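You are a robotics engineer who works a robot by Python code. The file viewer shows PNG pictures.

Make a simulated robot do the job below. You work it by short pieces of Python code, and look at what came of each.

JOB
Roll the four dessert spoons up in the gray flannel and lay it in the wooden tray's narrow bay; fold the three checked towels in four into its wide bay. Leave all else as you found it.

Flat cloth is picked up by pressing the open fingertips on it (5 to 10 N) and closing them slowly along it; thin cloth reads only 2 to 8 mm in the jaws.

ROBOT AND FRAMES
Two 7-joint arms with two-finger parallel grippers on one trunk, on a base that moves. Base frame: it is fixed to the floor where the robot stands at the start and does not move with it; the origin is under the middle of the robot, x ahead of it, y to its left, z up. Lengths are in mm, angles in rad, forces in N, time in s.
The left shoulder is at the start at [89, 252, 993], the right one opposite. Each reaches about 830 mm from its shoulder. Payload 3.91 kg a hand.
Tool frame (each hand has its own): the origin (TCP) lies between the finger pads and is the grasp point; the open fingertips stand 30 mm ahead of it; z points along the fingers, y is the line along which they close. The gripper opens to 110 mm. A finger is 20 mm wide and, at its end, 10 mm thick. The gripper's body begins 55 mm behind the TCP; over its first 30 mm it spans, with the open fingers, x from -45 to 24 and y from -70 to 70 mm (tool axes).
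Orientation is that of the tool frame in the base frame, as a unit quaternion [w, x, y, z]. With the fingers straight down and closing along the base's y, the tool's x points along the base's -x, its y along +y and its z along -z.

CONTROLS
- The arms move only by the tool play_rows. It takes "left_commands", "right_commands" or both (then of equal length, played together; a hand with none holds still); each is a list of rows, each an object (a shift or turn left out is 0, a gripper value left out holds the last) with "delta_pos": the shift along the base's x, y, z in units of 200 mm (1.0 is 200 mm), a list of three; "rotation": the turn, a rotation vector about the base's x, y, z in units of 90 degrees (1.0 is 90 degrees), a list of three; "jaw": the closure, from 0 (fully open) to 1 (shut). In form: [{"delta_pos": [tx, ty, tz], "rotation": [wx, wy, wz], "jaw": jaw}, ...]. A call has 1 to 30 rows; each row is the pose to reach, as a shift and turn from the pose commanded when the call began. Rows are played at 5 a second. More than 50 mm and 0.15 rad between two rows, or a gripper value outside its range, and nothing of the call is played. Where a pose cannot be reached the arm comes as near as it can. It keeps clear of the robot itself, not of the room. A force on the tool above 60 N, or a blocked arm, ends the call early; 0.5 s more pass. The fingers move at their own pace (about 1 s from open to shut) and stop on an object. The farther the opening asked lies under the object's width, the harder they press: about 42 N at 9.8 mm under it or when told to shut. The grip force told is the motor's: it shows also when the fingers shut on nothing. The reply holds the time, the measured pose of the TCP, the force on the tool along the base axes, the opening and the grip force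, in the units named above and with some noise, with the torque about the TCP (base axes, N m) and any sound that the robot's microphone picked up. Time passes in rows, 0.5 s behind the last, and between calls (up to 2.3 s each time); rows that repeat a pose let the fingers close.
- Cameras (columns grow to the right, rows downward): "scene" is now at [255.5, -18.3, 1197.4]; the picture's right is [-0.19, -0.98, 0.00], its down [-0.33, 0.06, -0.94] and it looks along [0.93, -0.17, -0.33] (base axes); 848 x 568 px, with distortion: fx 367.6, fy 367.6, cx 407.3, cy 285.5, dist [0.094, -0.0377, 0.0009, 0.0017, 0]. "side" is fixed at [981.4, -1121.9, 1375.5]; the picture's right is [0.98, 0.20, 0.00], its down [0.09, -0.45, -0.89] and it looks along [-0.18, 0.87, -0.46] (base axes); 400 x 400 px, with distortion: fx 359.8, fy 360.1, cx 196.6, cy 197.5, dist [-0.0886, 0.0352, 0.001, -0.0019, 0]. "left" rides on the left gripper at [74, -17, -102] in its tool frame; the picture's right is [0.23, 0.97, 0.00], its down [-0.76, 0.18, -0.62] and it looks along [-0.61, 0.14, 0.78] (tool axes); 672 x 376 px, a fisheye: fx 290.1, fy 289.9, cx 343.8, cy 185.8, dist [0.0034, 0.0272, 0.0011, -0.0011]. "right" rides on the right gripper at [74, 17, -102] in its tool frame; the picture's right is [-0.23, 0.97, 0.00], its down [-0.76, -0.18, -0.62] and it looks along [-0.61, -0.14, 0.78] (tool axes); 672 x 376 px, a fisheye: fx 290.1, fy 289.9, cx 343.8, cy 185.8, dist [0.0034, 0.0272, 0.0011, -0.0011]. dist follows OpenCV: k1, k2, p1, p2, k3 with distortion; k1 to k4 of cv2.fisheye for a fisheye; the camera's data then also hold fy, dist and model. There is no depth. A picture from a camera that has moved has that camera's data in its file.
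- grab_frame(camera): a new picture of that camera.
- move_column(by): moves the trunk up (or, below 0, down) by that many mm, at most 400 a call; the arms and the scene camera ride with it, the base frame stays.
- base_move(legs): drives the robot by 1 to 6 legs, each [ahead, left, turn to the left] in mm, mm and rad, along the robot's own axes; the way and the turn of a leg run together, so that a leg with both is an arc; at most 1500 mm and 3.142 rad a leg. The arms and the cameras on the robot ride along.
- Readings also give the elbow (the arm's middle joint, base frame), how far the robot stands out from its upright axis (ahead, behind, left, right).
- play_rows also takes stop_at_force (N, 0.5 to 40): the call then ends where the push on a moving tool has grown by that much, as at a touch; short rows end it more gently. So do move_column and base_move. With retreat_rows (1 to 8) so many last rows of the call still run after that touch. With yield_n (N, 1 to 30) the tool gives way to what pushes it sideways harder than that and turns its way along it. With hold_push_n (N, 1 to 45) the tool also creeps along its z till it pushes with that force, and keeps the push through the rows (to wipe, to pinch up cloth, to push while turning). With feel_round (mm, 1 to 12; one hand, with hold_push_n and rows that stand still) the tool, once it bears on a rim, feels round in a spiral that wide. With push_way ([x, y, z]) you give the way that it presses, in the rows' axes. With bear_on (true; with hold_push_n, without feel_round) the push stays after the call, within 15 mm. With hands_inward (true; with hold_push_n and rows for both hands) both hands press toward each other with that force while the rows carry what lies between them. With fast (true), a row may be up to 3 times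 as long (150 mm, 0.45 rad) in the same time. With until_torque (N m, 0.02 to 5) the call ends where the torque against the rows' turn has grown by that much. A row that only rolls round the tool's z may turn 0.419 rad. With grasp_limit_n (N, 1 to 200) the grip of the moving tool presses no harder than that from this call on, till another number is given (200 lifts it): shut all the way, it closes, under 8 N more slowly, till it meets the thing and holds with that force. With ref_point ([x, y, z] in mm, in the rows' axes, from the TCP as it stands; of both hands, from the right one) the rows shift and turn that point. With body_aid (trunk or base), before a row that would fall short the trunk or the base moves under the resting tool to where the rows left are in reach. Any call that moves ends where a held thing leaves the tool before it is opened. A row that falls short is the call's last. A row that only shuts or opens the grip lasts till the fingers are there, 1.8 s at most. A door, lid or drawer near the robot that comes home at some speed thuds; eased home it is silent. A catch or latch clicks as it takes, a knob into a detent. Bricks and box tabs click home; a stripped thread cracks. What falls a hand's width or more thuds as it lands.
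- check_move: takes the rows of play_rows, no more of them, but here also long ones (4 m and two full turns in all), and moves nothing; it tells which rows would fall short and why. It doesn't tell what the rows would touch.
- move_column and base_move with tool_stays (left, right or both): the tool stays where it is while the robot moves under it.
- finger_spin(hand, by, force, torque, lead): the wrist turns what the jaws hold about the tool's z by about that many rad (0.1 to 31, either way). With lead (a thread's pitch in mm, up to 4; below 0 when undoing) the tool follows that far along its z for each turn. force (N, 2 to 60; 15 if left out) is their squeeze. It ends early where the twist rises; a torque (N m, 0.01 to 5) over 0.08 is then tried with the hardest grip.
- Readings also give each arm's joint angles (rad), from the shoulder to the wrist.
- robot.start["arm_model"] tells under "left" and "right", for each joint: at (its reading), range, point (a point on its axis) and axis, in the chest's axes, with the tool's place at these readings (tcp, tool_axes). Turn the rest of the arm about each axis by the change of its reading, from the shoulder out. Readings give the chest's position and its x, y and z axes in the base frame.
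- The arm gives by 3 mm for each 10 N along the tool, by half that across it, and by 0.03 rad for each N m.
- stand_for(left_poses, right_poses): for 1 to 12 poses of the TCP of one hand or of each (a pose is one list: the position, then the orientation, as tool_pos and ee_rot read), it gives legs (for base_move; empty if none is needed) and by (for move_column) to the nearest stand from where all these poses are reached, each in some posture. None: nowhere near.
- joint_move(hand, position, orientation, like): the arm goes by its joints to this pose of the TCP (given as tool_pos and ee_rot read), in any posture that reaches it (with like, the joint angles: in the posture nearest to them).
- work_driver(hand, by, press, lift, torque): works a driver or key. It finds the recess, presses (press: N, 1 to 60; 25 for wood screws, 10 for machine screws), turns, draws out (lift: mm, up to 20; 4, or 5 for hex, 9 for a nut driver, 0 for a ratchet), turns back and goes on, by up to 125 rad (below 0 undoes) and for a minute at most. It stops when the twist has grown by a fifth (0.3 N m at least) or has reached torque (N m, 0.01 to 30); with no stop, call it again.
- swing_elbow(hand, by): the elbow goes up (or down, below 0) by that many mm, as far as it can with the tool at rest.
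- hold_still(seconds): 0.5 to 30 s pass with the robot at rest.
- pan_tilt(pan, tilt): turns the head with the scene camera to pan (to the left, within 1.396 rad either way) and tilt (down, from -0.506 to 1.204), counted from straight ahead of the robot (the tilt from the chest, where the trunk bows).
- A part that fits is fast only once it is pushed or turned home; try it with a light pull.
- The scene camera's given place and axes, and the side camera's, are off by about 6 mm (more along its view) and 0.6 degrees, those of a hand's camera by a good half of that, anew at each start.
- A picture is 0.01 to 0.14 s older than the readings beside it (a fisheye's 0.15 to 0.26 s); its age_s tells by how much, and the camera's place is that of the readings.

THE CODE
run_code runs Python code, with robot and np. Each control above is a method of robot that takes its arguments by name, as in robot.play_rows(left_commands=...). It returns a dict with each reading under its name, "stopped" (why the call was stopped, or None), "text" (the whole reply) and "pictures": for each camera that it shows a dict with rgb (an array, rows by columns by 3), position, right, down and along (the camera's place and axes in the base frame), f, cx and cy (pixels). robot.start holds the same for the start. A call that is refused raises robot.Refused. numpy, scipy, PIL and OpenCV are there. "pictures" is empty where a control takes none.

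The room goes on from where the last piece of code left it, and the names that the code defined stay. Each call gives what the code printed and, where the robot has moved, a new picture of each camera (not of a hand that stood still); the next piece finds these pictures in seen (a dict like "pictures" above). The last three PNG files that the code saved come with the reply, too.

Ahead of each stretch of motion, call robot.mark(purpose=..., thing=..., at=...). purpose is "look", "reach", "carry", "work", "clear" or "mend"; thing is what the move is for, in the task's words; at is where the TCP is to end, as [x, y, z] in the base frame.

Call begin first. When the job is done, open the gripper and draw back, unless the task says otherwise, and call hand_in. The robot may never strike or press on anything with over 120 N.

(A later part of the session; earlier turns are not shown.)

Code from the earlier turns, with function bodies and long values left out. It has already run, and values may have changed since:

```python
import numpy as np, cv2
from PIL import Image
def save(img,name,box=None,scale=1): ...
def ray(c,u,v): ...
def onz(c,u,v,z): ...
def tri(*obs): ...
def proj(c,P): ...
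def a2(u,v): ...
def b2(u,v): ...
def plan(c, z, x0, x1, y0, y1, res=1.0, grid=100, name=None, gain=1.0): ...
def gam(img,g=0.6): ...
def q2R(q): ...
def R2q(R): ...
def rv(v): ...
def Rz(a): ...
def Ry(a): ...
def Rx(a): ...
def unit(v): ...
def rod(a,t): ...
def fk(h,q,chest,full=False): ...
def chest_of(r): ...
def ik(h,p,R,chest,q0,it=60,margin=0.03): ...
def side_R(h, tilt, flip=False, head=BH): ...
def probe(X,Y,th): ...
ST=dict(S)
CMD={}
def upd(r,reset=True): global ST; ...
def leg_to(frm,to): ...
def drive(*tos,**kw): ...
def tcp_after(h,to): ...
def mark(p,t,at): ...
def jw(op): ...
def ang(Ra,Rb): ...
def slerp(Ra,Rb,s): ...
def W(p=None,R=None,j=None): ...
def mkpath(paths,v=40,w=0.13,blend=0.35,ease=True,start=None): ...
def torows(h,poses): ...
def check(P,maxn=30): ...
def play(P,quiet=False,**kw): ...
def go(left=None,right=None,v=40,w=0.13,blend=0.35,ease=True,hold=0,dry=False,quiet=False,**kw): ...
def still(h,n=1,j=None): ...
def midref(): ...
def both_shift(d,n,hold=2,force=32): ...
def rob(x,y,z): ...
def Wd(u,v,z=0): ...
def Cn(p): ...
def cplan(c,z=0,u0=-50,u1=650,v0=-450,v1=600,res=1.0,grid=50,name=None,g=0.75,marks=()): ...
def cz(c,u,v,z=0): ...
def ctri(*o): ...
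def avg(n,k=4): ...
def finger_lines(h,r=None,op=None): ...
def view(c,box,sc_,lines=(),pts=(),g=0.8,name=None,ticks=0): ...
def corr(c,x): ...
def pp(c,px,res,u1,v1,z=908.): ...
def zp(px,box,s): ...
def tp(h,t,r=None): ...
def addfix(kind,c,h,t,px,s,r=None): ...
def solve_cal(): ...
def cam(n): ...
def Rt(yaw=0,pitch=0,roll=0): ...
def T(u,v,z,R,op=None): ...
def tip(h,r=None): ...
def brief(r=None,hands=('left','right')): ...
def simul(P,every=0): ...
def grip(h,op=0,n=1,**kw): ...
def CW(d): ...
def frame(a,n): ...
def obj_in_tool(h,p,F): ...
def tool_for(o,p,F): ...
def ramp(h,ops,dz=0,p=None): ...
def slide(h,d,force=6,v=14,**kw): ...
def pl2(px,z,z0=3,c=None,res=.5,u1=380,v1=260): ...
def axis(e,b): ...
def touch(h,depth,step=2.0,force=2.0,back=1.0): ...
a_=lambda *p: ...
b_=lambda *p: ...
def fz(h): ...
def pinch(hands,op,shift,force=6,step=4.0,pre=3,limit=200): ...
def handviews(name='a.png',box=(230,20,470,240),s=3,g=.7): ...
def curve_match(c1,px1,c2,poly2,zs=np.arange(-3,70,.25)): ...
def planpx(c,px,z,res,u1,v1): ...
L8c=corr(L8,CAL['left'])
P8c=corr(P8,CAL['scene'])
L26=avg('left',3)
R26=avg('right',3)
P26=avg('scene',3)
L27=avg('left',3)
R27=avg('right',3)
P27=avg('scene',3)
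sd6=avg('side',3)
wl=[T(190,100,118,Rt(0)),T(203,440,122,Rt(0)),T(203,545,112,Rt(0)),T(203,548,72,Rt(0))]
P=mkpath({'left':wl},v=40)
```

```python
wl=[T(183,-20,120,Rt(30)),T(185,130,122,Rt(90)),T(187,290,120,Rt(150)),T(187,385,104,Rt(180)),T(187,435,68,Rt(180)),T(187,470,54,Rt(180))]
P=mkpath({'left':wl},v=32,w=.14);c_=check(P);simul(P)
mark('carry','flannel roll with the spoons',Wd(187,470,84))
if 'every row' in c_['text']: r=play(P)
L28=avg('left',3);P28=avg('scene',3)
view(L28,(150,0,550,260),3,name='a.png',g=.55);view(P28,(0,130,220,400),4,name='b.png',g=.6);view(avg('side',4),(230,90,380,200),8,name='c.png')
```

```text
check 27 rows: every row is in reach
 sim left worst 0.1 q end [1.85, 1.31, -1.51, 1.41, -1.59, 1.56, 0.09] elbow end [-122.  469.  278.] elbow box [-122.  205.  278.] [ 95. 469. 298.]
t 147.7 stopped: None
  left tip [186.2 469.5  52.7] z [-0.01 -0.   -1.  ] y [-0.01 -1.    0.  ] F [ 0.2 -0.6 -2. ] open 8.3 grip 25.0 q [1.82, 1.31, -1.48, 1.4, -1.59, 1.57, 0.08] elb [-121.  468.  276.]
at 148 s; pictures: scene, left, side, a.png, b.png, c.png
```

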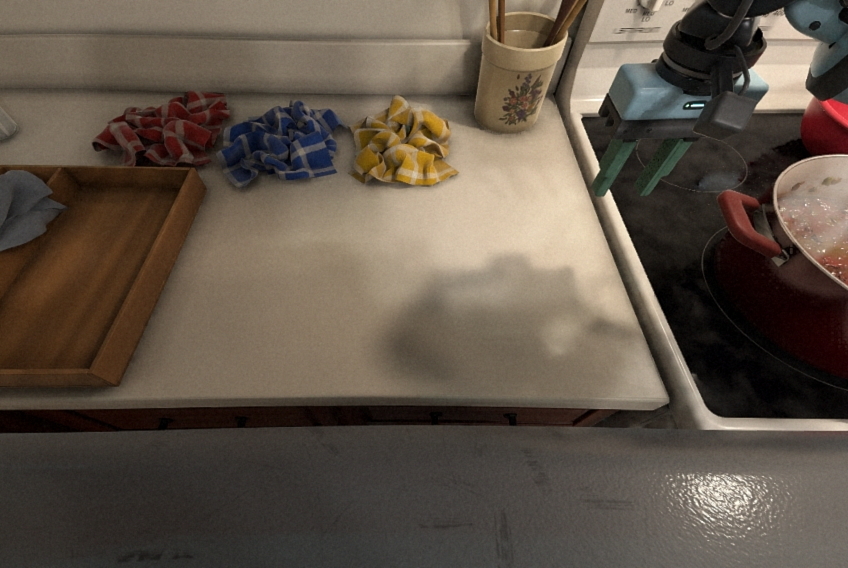

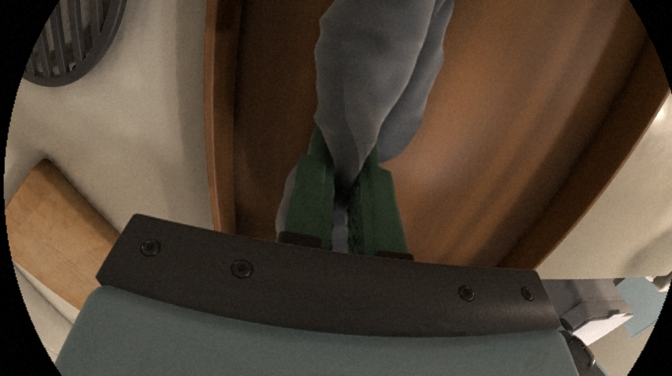

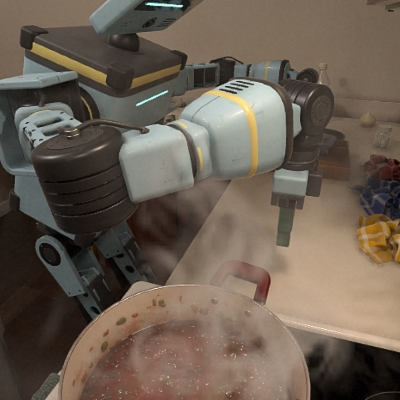

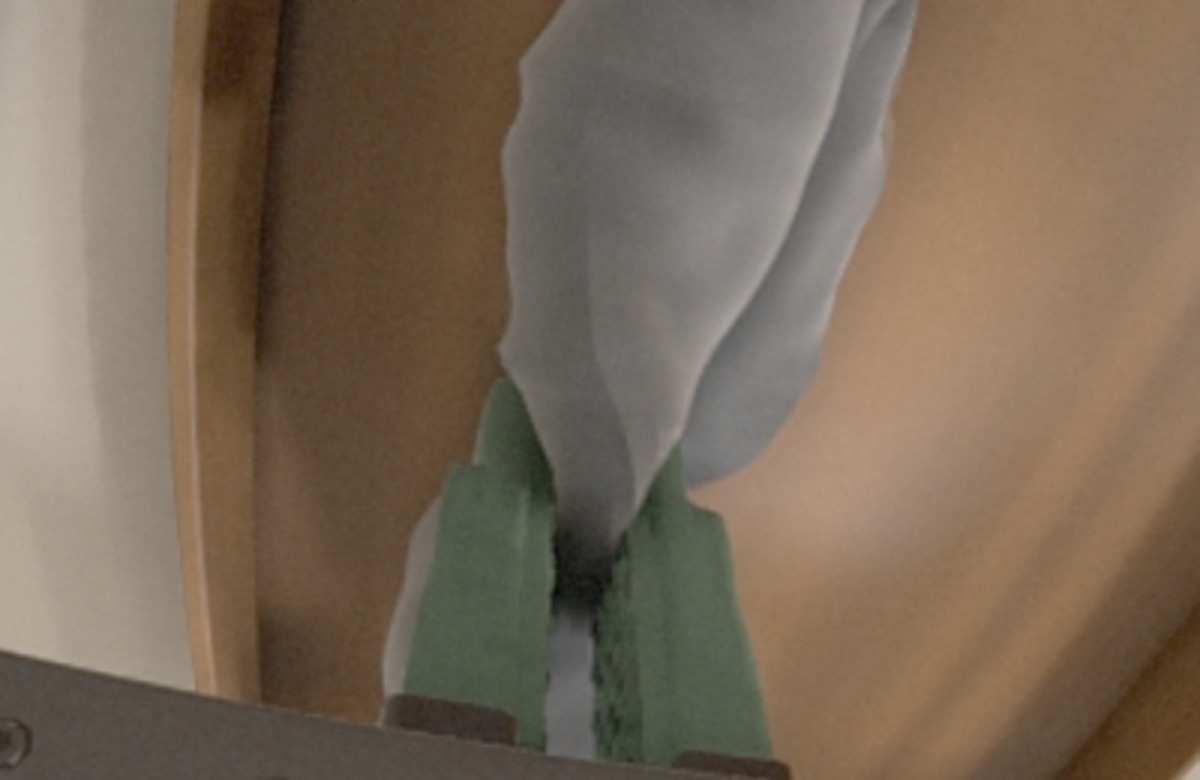

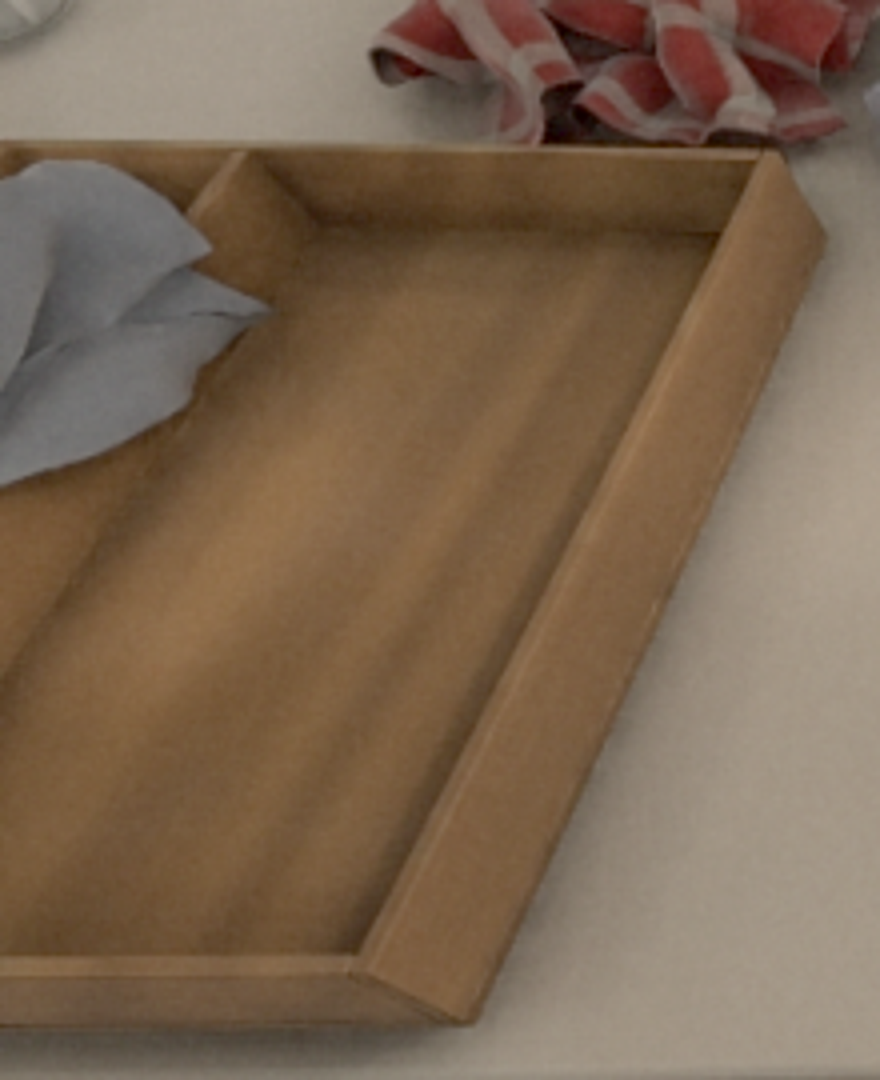

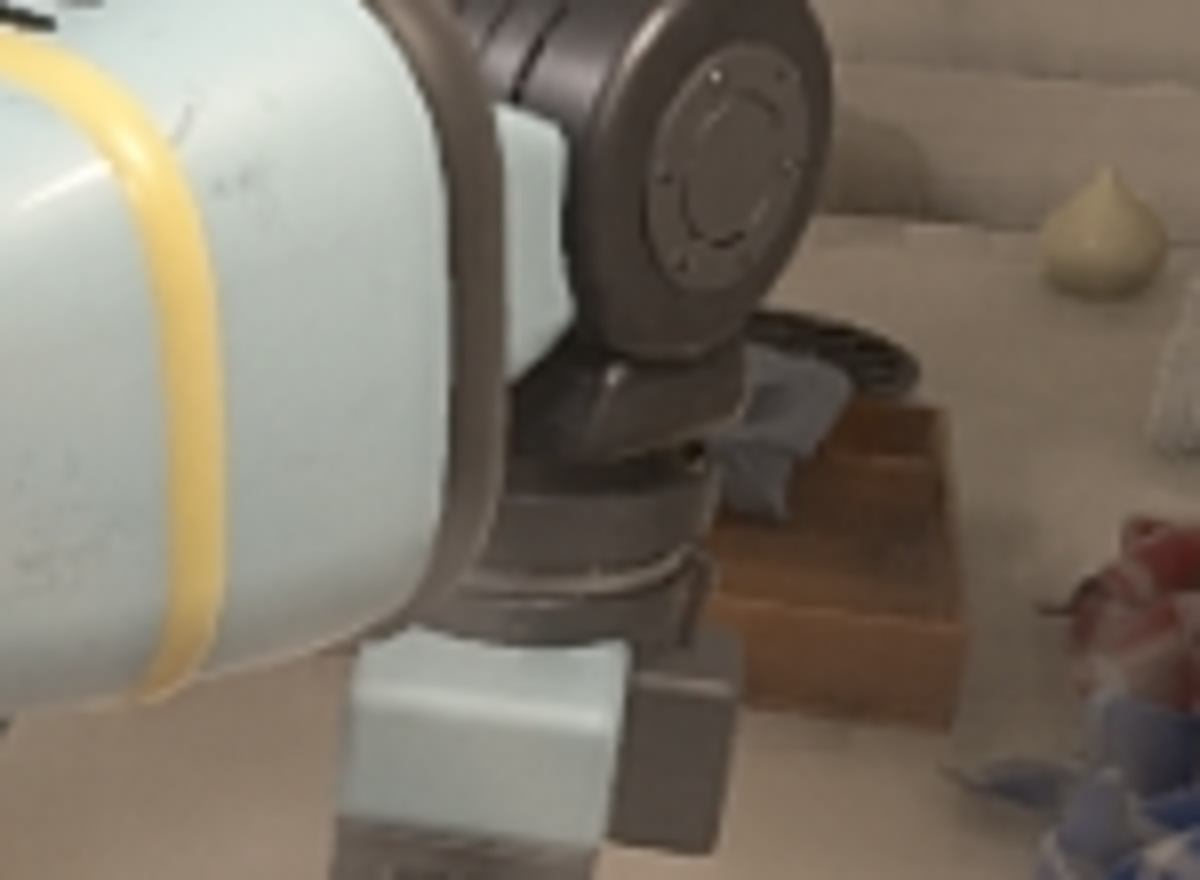

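```python
mark('look','flannel roll with the spoons',ST['left_tool_pos'])
r=upd(robot.pan_tilt(pan=0.6,tilt=1.0),False)
P29=avg('scene',4)
c0=proj(P29,Wd(190,470,50))[0].astype(int);view(P29,(c0[0]-130,c0[1]-120,c0[0]+130,c0[1]+110),4.5,name='a.png',g=.55)
cplan(L28,z=41,u0=0,u1=300,v0=380,v1=600,res=.3,grid=20,g=.55,name='b.png')
```

```text
at 149 s; pictures: scene, side, a.png, b.png
```

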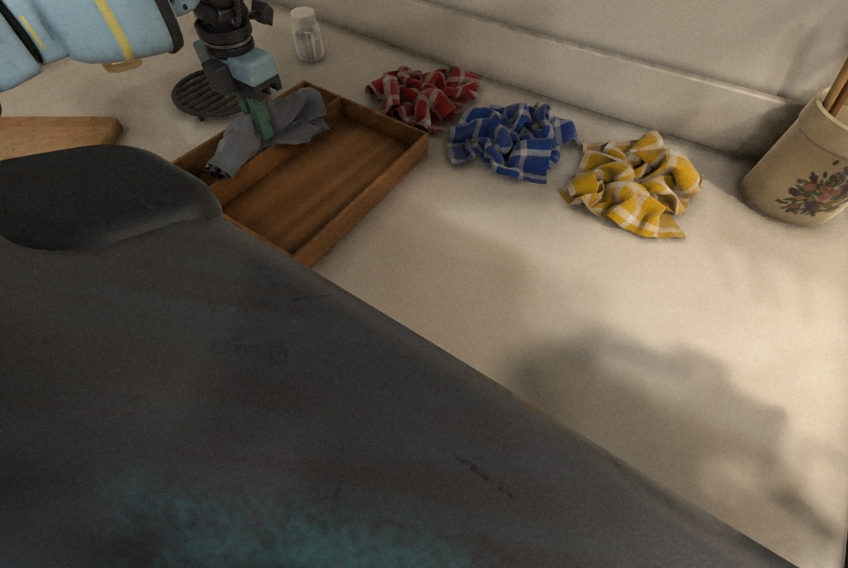

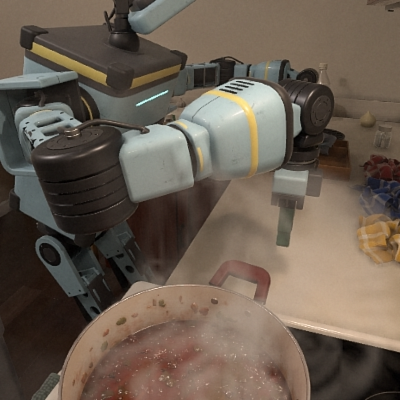

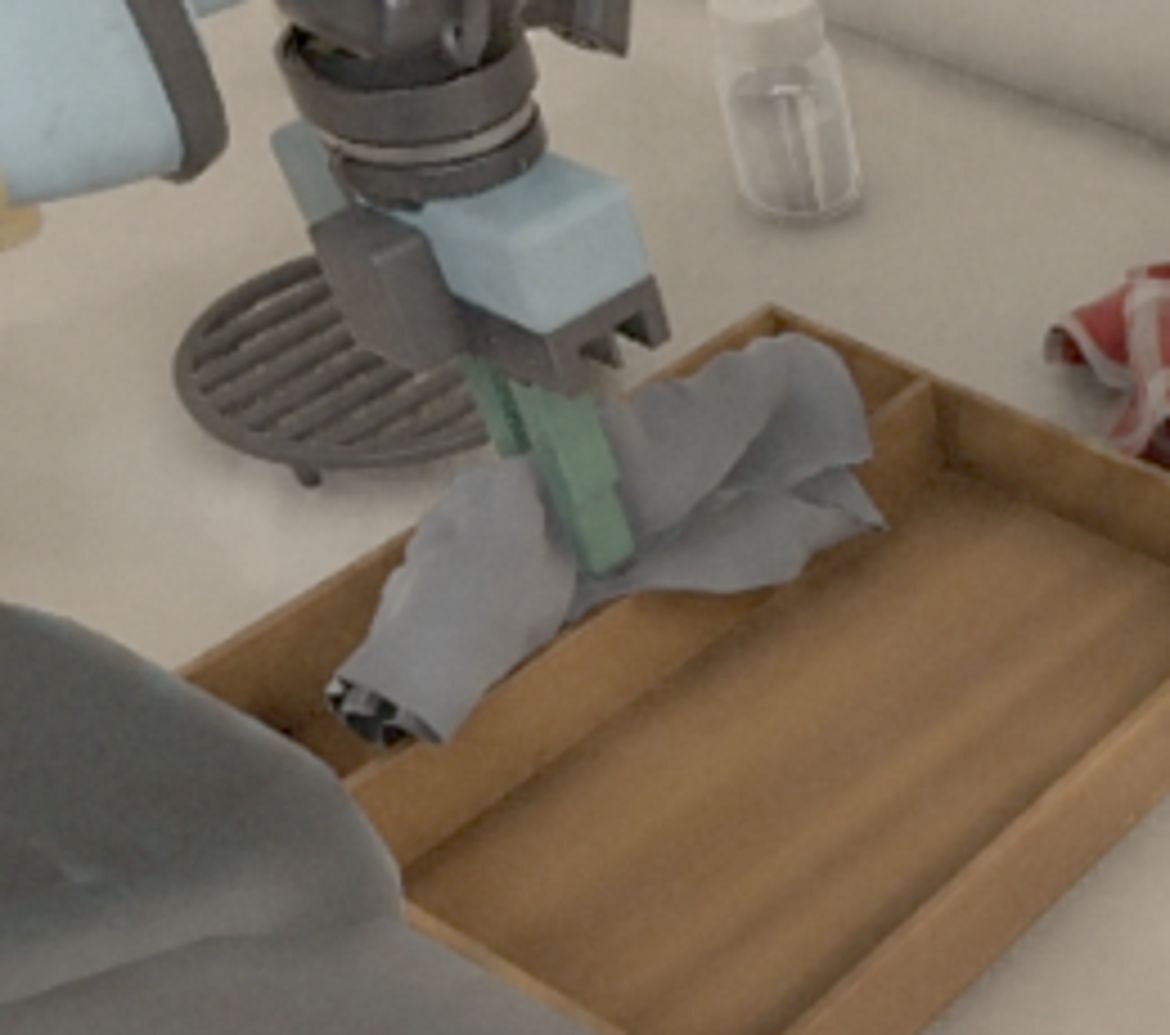

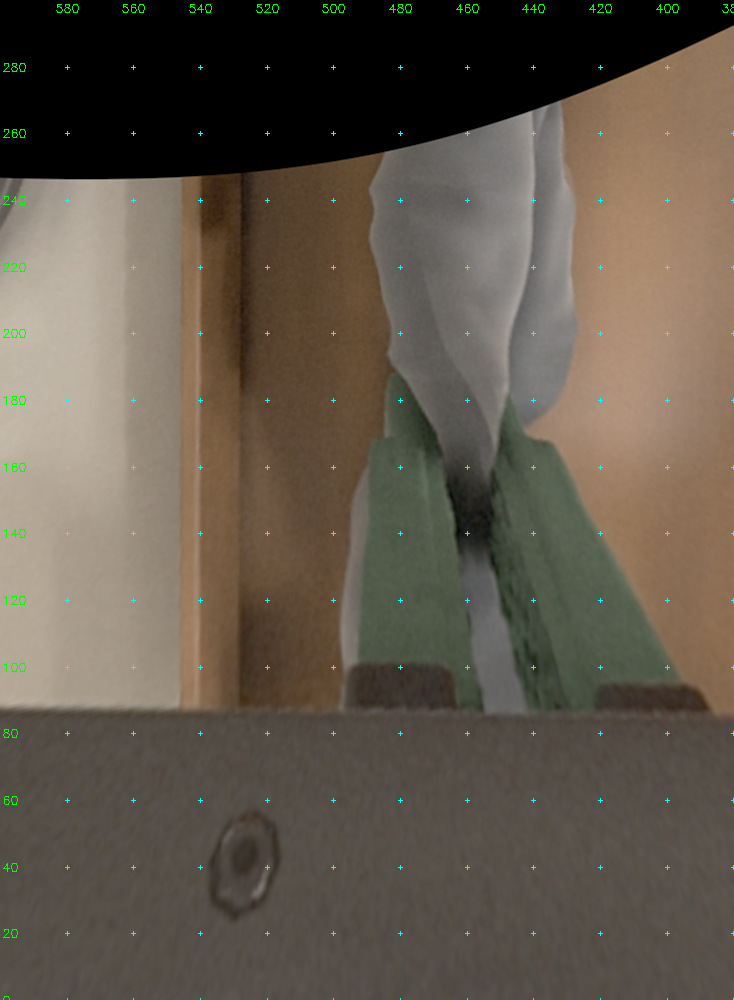

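```python
mark('carry','flannel roll with the spoons',Wd(187,512,42))
r=go(left=[T(187,488,50,Rt(180)),T(187,502,36,Rt(180)),T(187,511,20,Rt(180)),T(187,511,14,Rt(180))],v=9,hold=1)
P30=avg('scene',3);L30=avg('left',3)
BT=(c0[0]-130,c0[1]-120,c0[0]+130,c0[1]+110)
view(P30,BT,4.5,name='a.png',g=.55);view(L30,(150,0,550,260),3,name='b.png',g=.55)
```

```text
t 151.2 stopped: None
  left tip [186.7 510.6  16.1] z [-0.01 -0.   -1.  ] y [-0.01 -1.    0.  ] F [0.5 0.8 4.1] open 8.5 grip 25.7 q [1.74, 1.28, -1.49, 1.23, -1.59, 1.48, -0.06] elb [-115.  466.  267.]
at 151 s; pictures: scene, left, side, a.png, b.png
```

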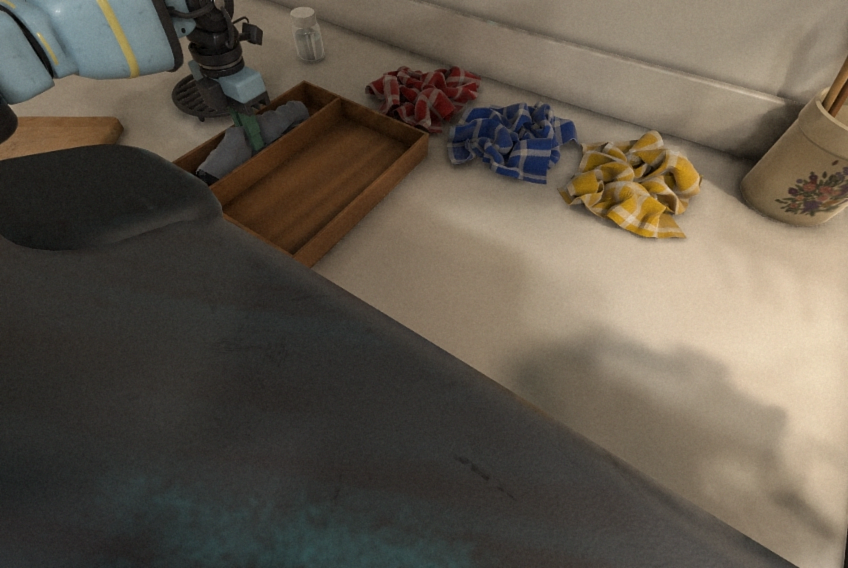

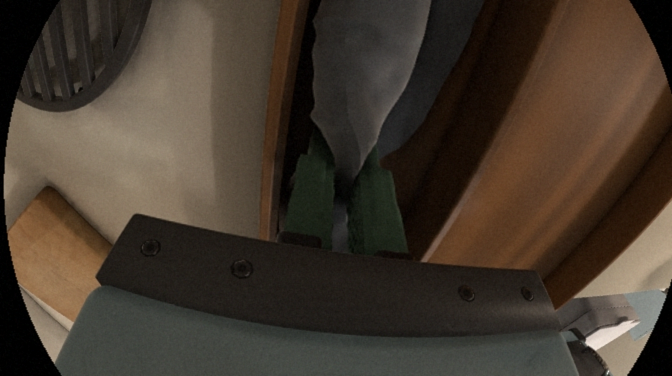

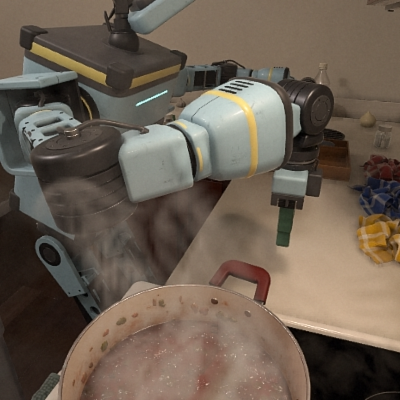

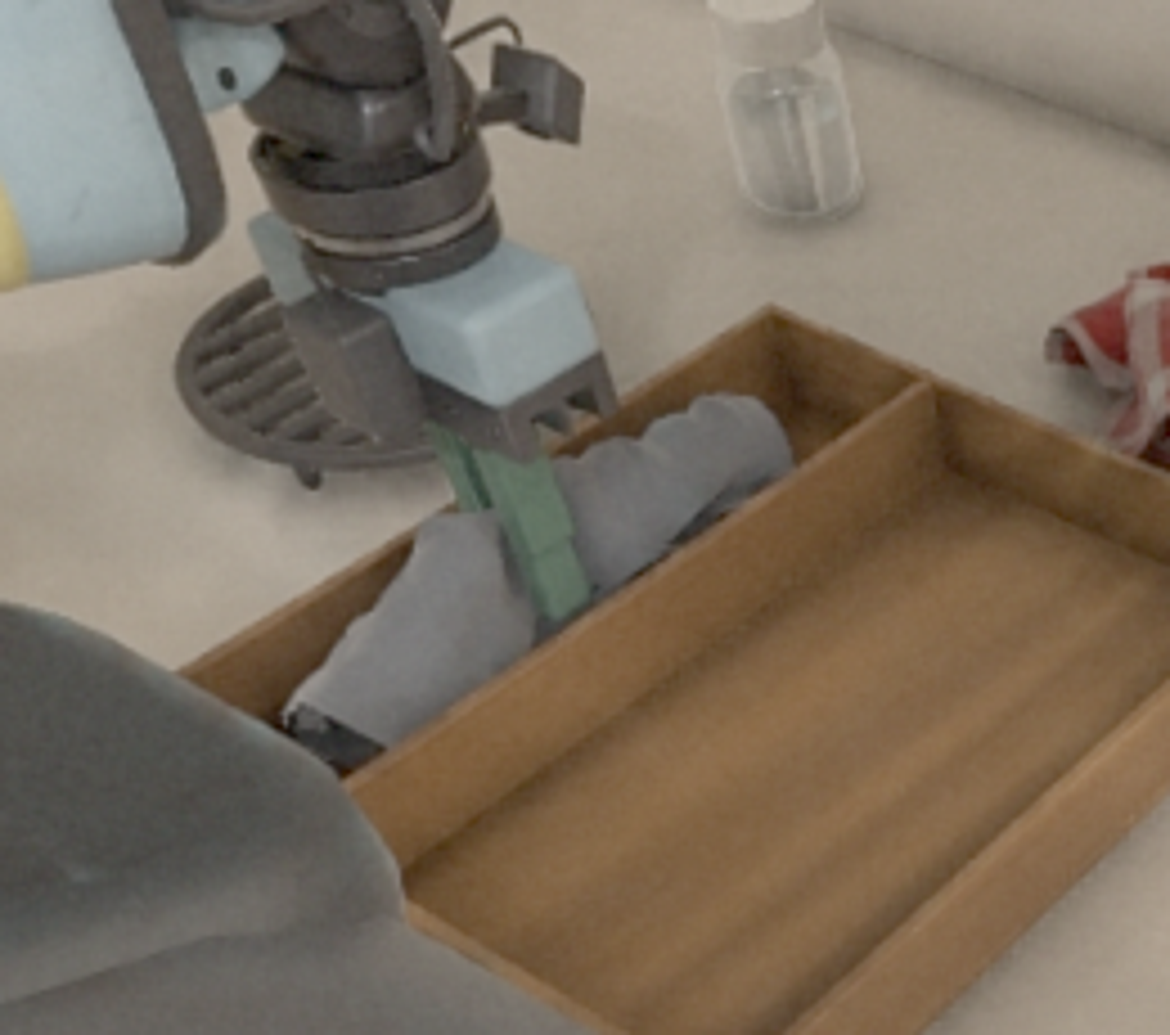

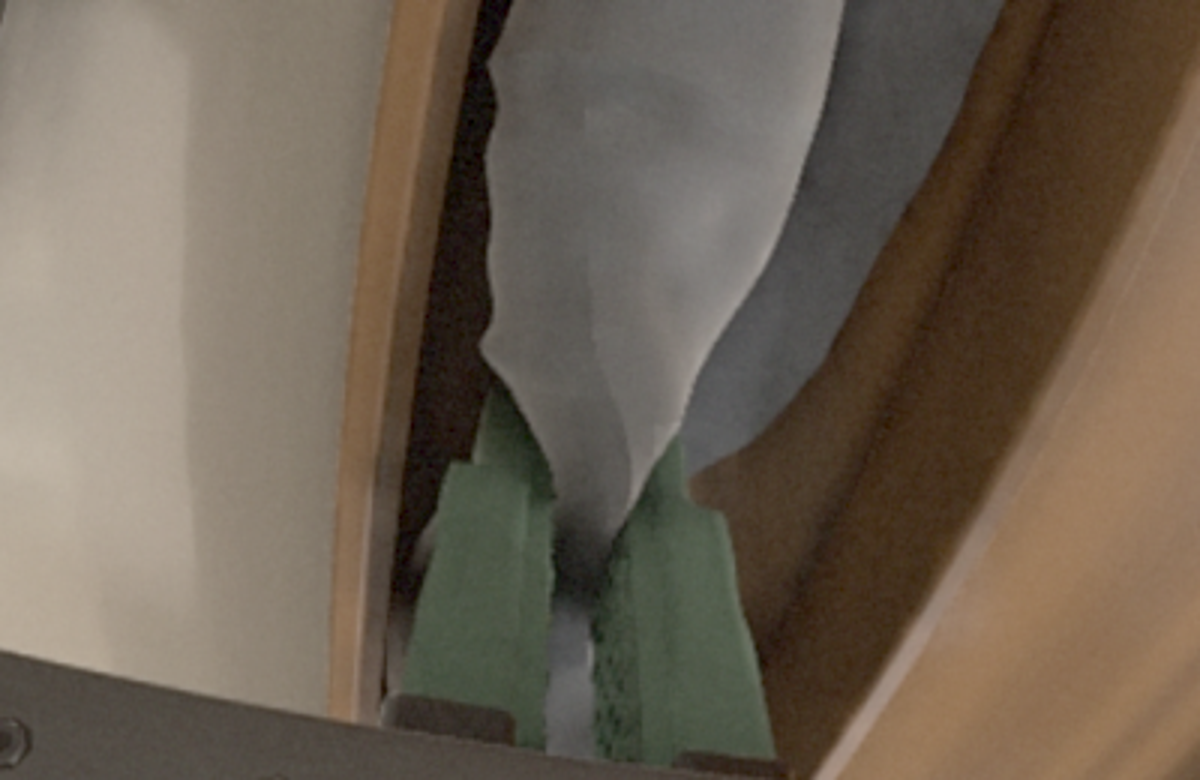

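```python
mark('clear','flannel roll with the spoons',Wd(190,430,170))
CMD['left']=(CMD['left'][0],CMD['left'][1])
r=play({'left':[T(187,509,16,Rt(180),16),T(187,507,17,Rt(180),26),T(187,507,17,Rt(180),26)]},grasp_limit_n=200,quiet=True)
r=go(left=[T(187,507,75,Rt(180),26),T(190,430,150,Rt(120),30)],v=25,hold=1)
P31=avg('scene',4);L31=avg('left',3)
view(P31,BT,4.5,name='a.png',g=.55);view(L31,(100,0,600,260),2.6,name='b.png',g=.55)
```

```text
t 154.8 stopped: None
  left tip [189.4 429.3 149.5] z [ 0.  0. -1.] y [-0.87 -0.5   0.  ] F [ 0.4 -0.2 -0.3] open 29.3 grip 0.1 q [1.99, 1.27, -1.41, 1.48, -1.57, 1.8, -0.84] elb [-109.  463.  298.]
at 155 s; pictures: scene, left, side, a.png, b.png
```

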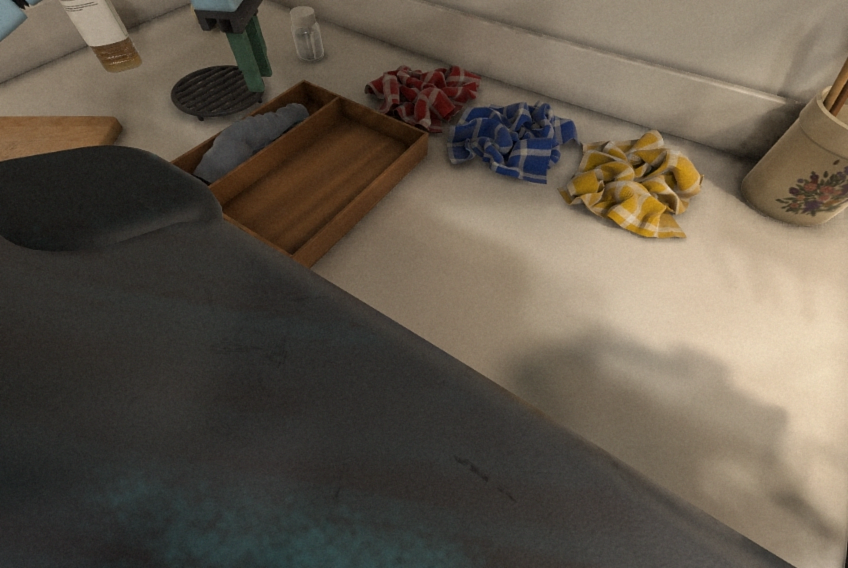

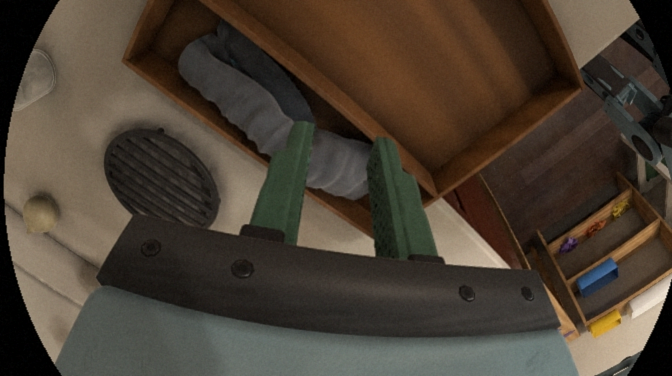

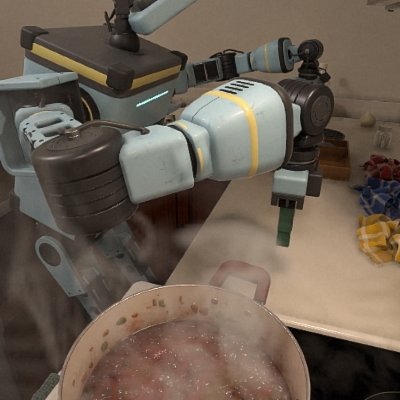

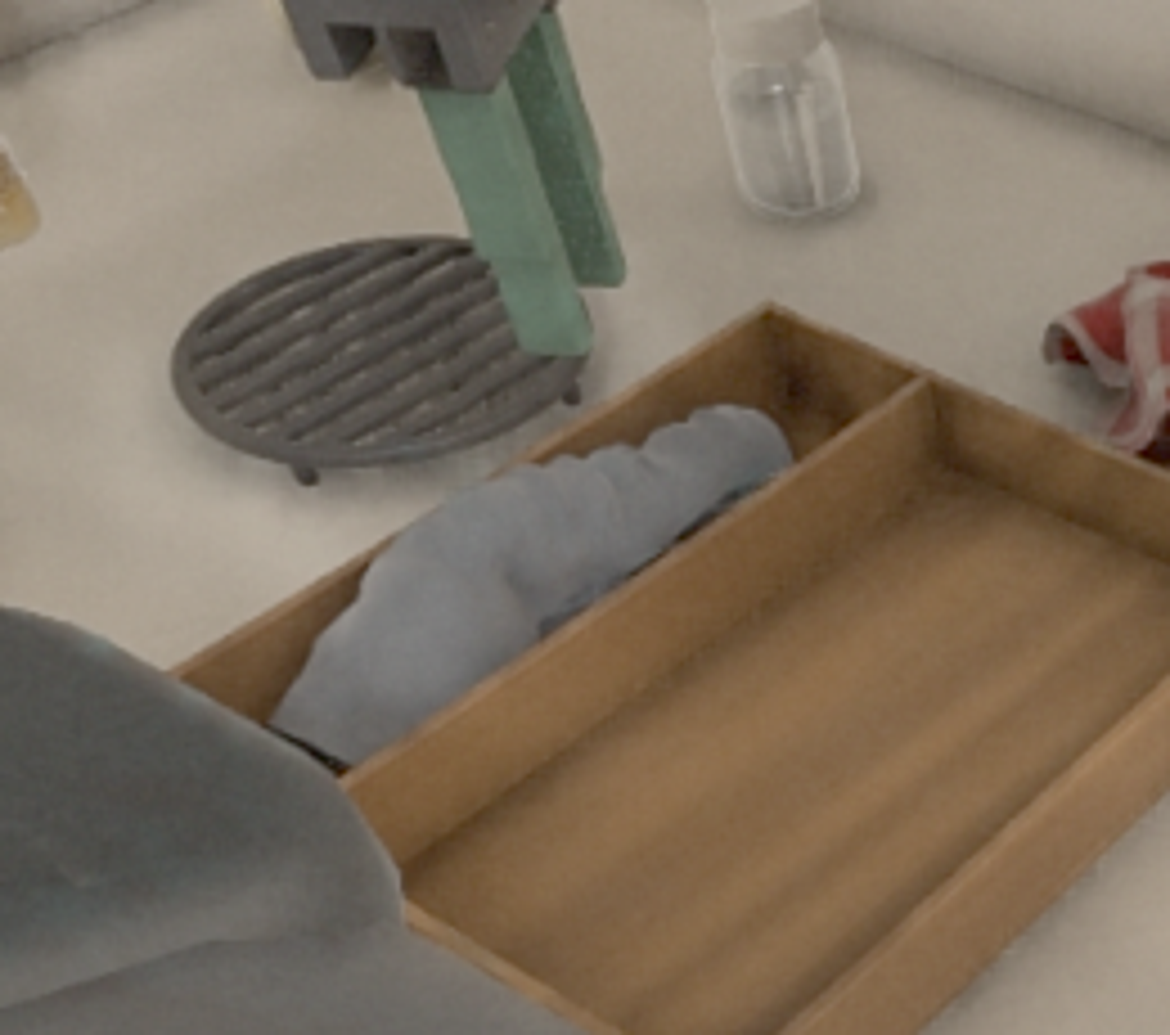

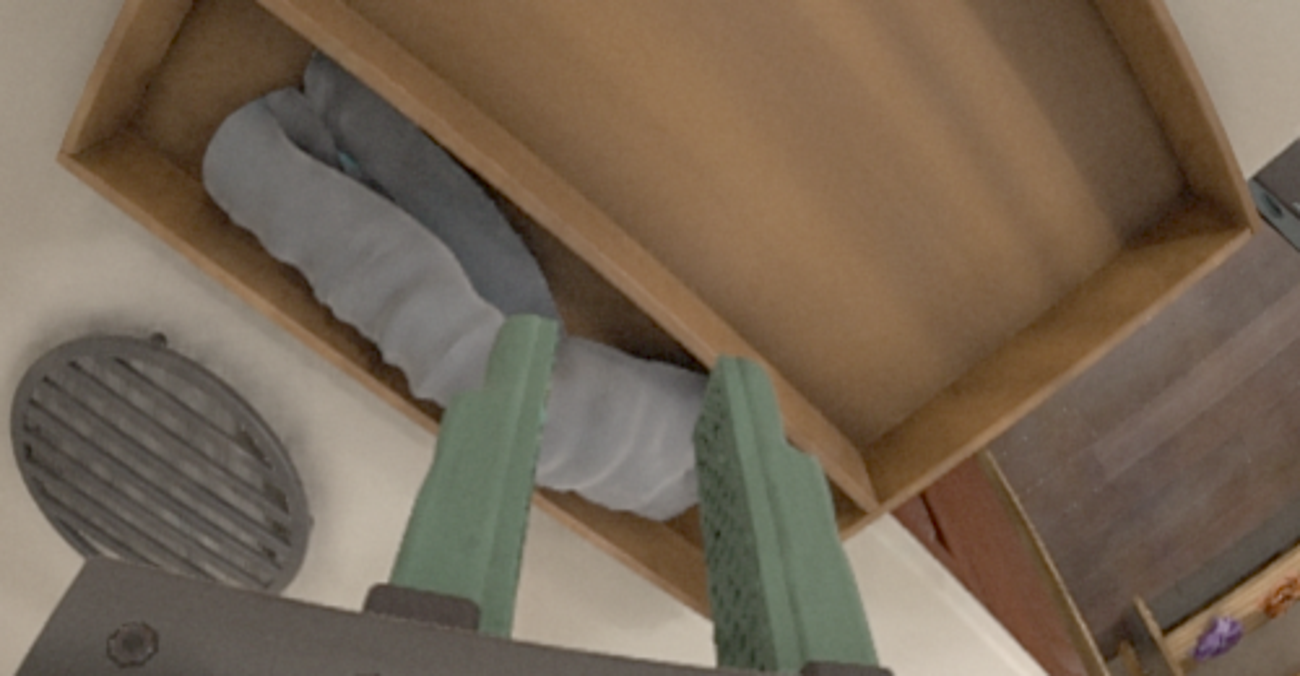

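```python
P31=avg('scene',8);R31=avg('right',6)
view(P31,(550,120,715,250),8,name='a.png',g=.75,ticks=20)
view(P8c,(395,85,525,195),10,name='b.png',g=.75,ticks=20)
view(R31,(485,140,672,260),7,name='c.png',g=.9,ticks=20)
```

```text
at 155 s; pictures: a.png, b.png, c.png
```

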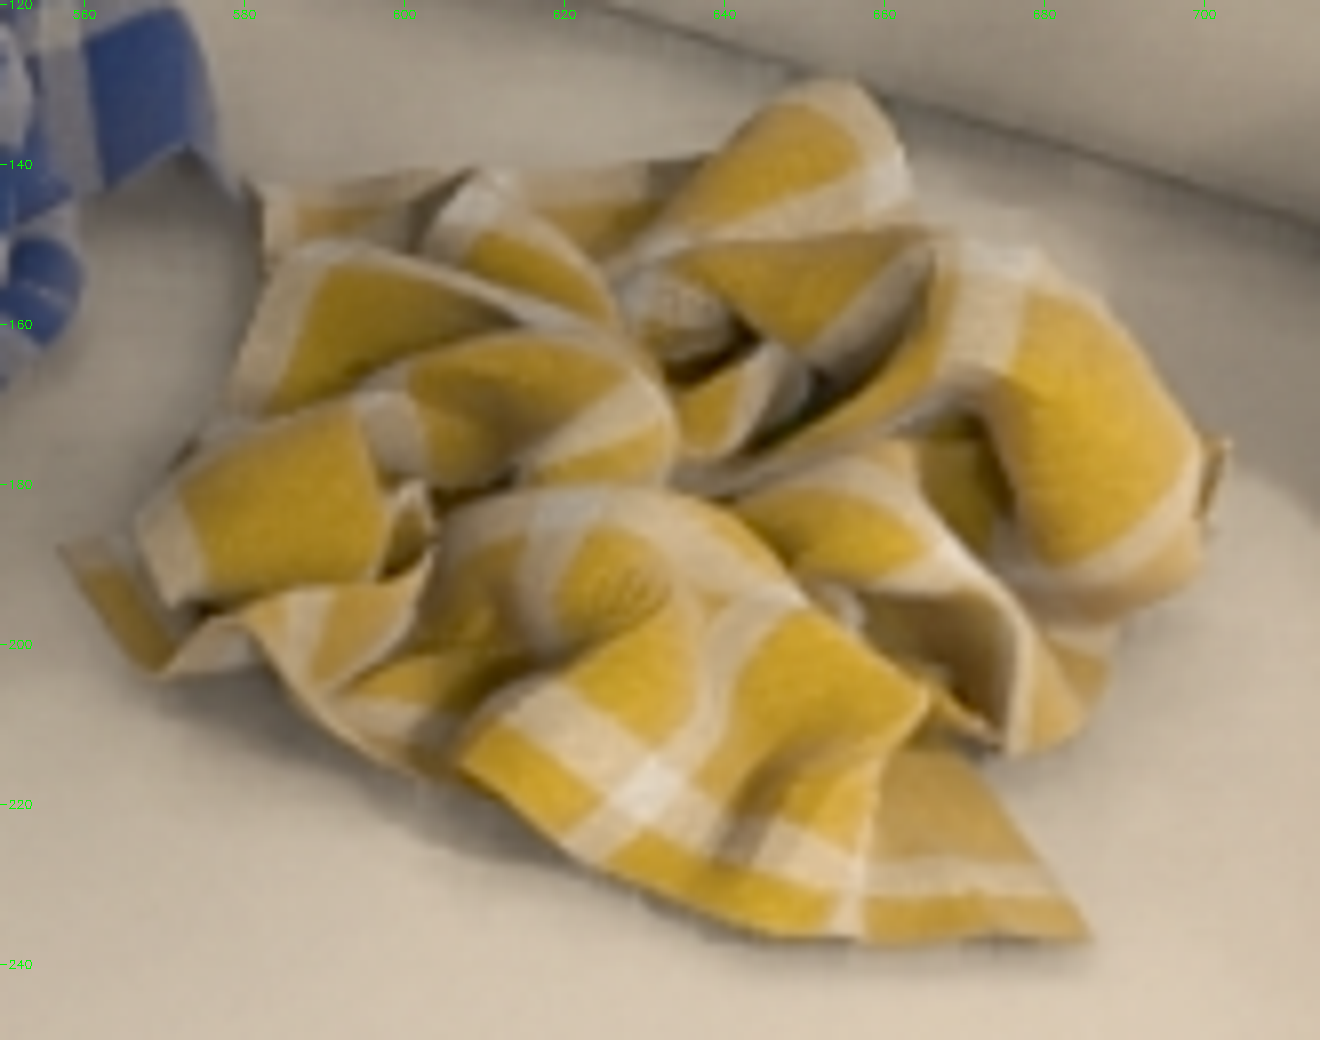

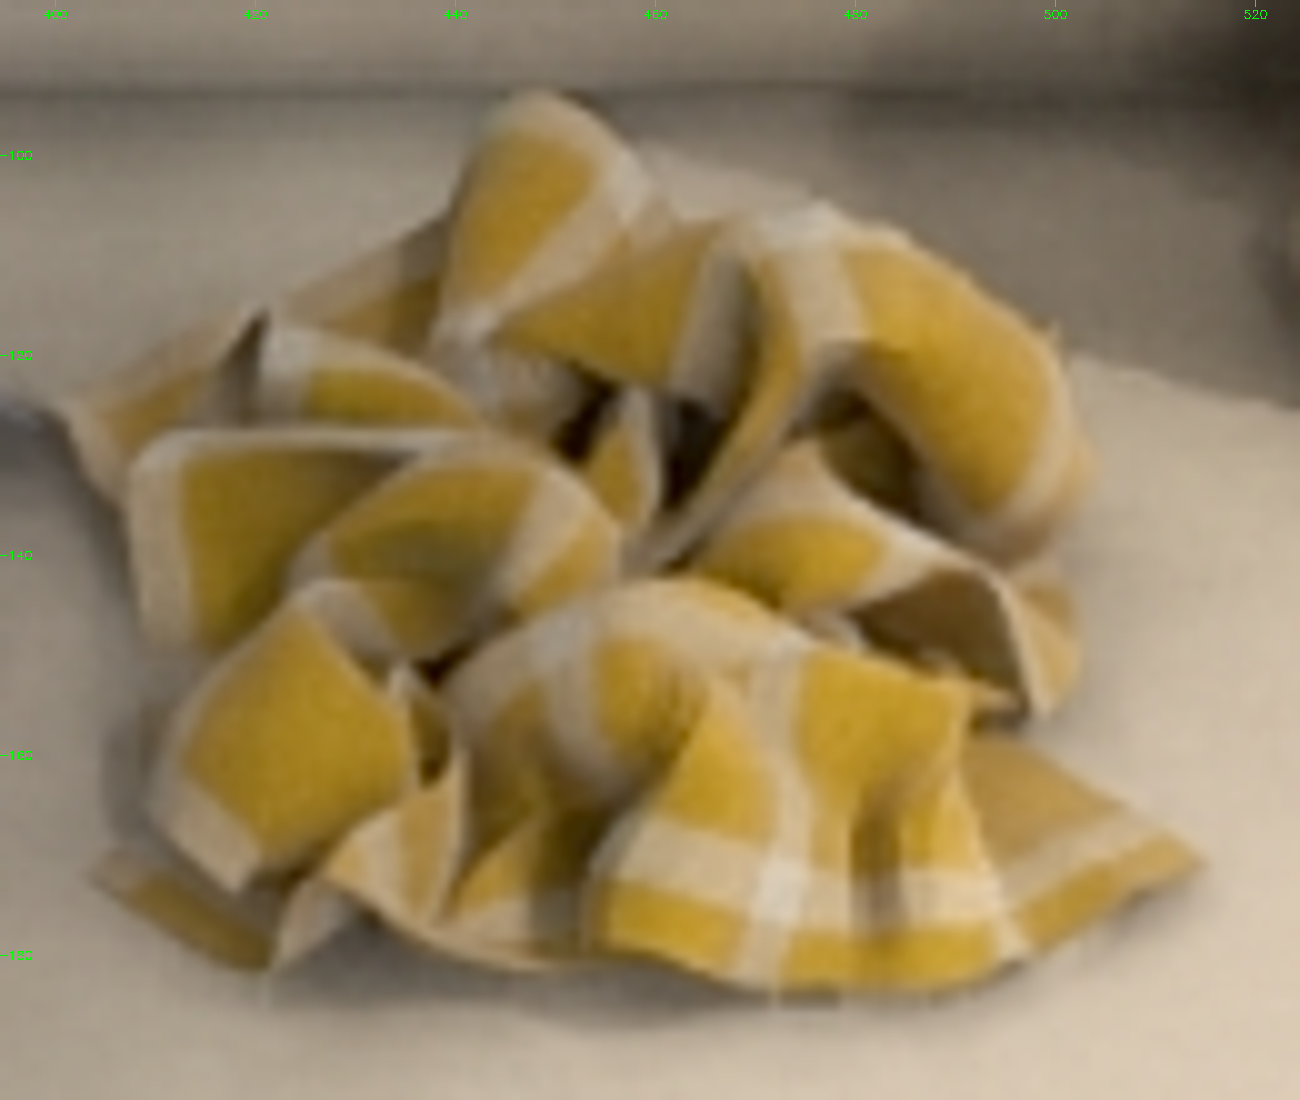

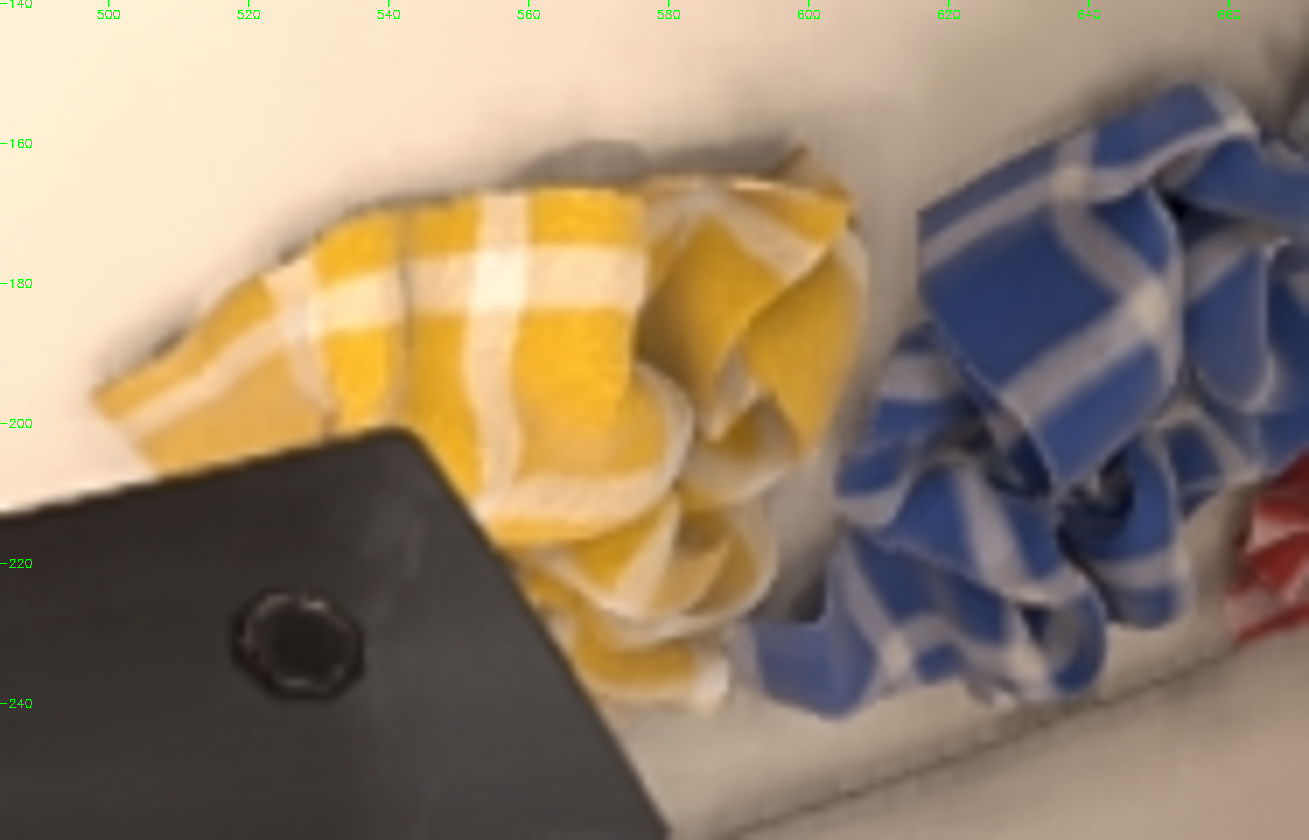

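```python
Image.fromarray(np.vstack([view(P31,(435,90,595,195),7,g=.6,ticks=20),view(P8c,(255,90,415,195),7,g=.6,ticks=20)])).save('a.png')
Image.fromarray(np.vstack([view(P31,(350,55,500,145),8,g=.6,ticks=20),view(P8c,(140,85,290,175),8,g=.6,ticks=20)])).save('b.png')
view(L8c,(60,150,400,270),4.5,name='c.png',g=.6,ticks=20)
```

```text
at 155 s; pictures: a.png, b.png, c.png
```

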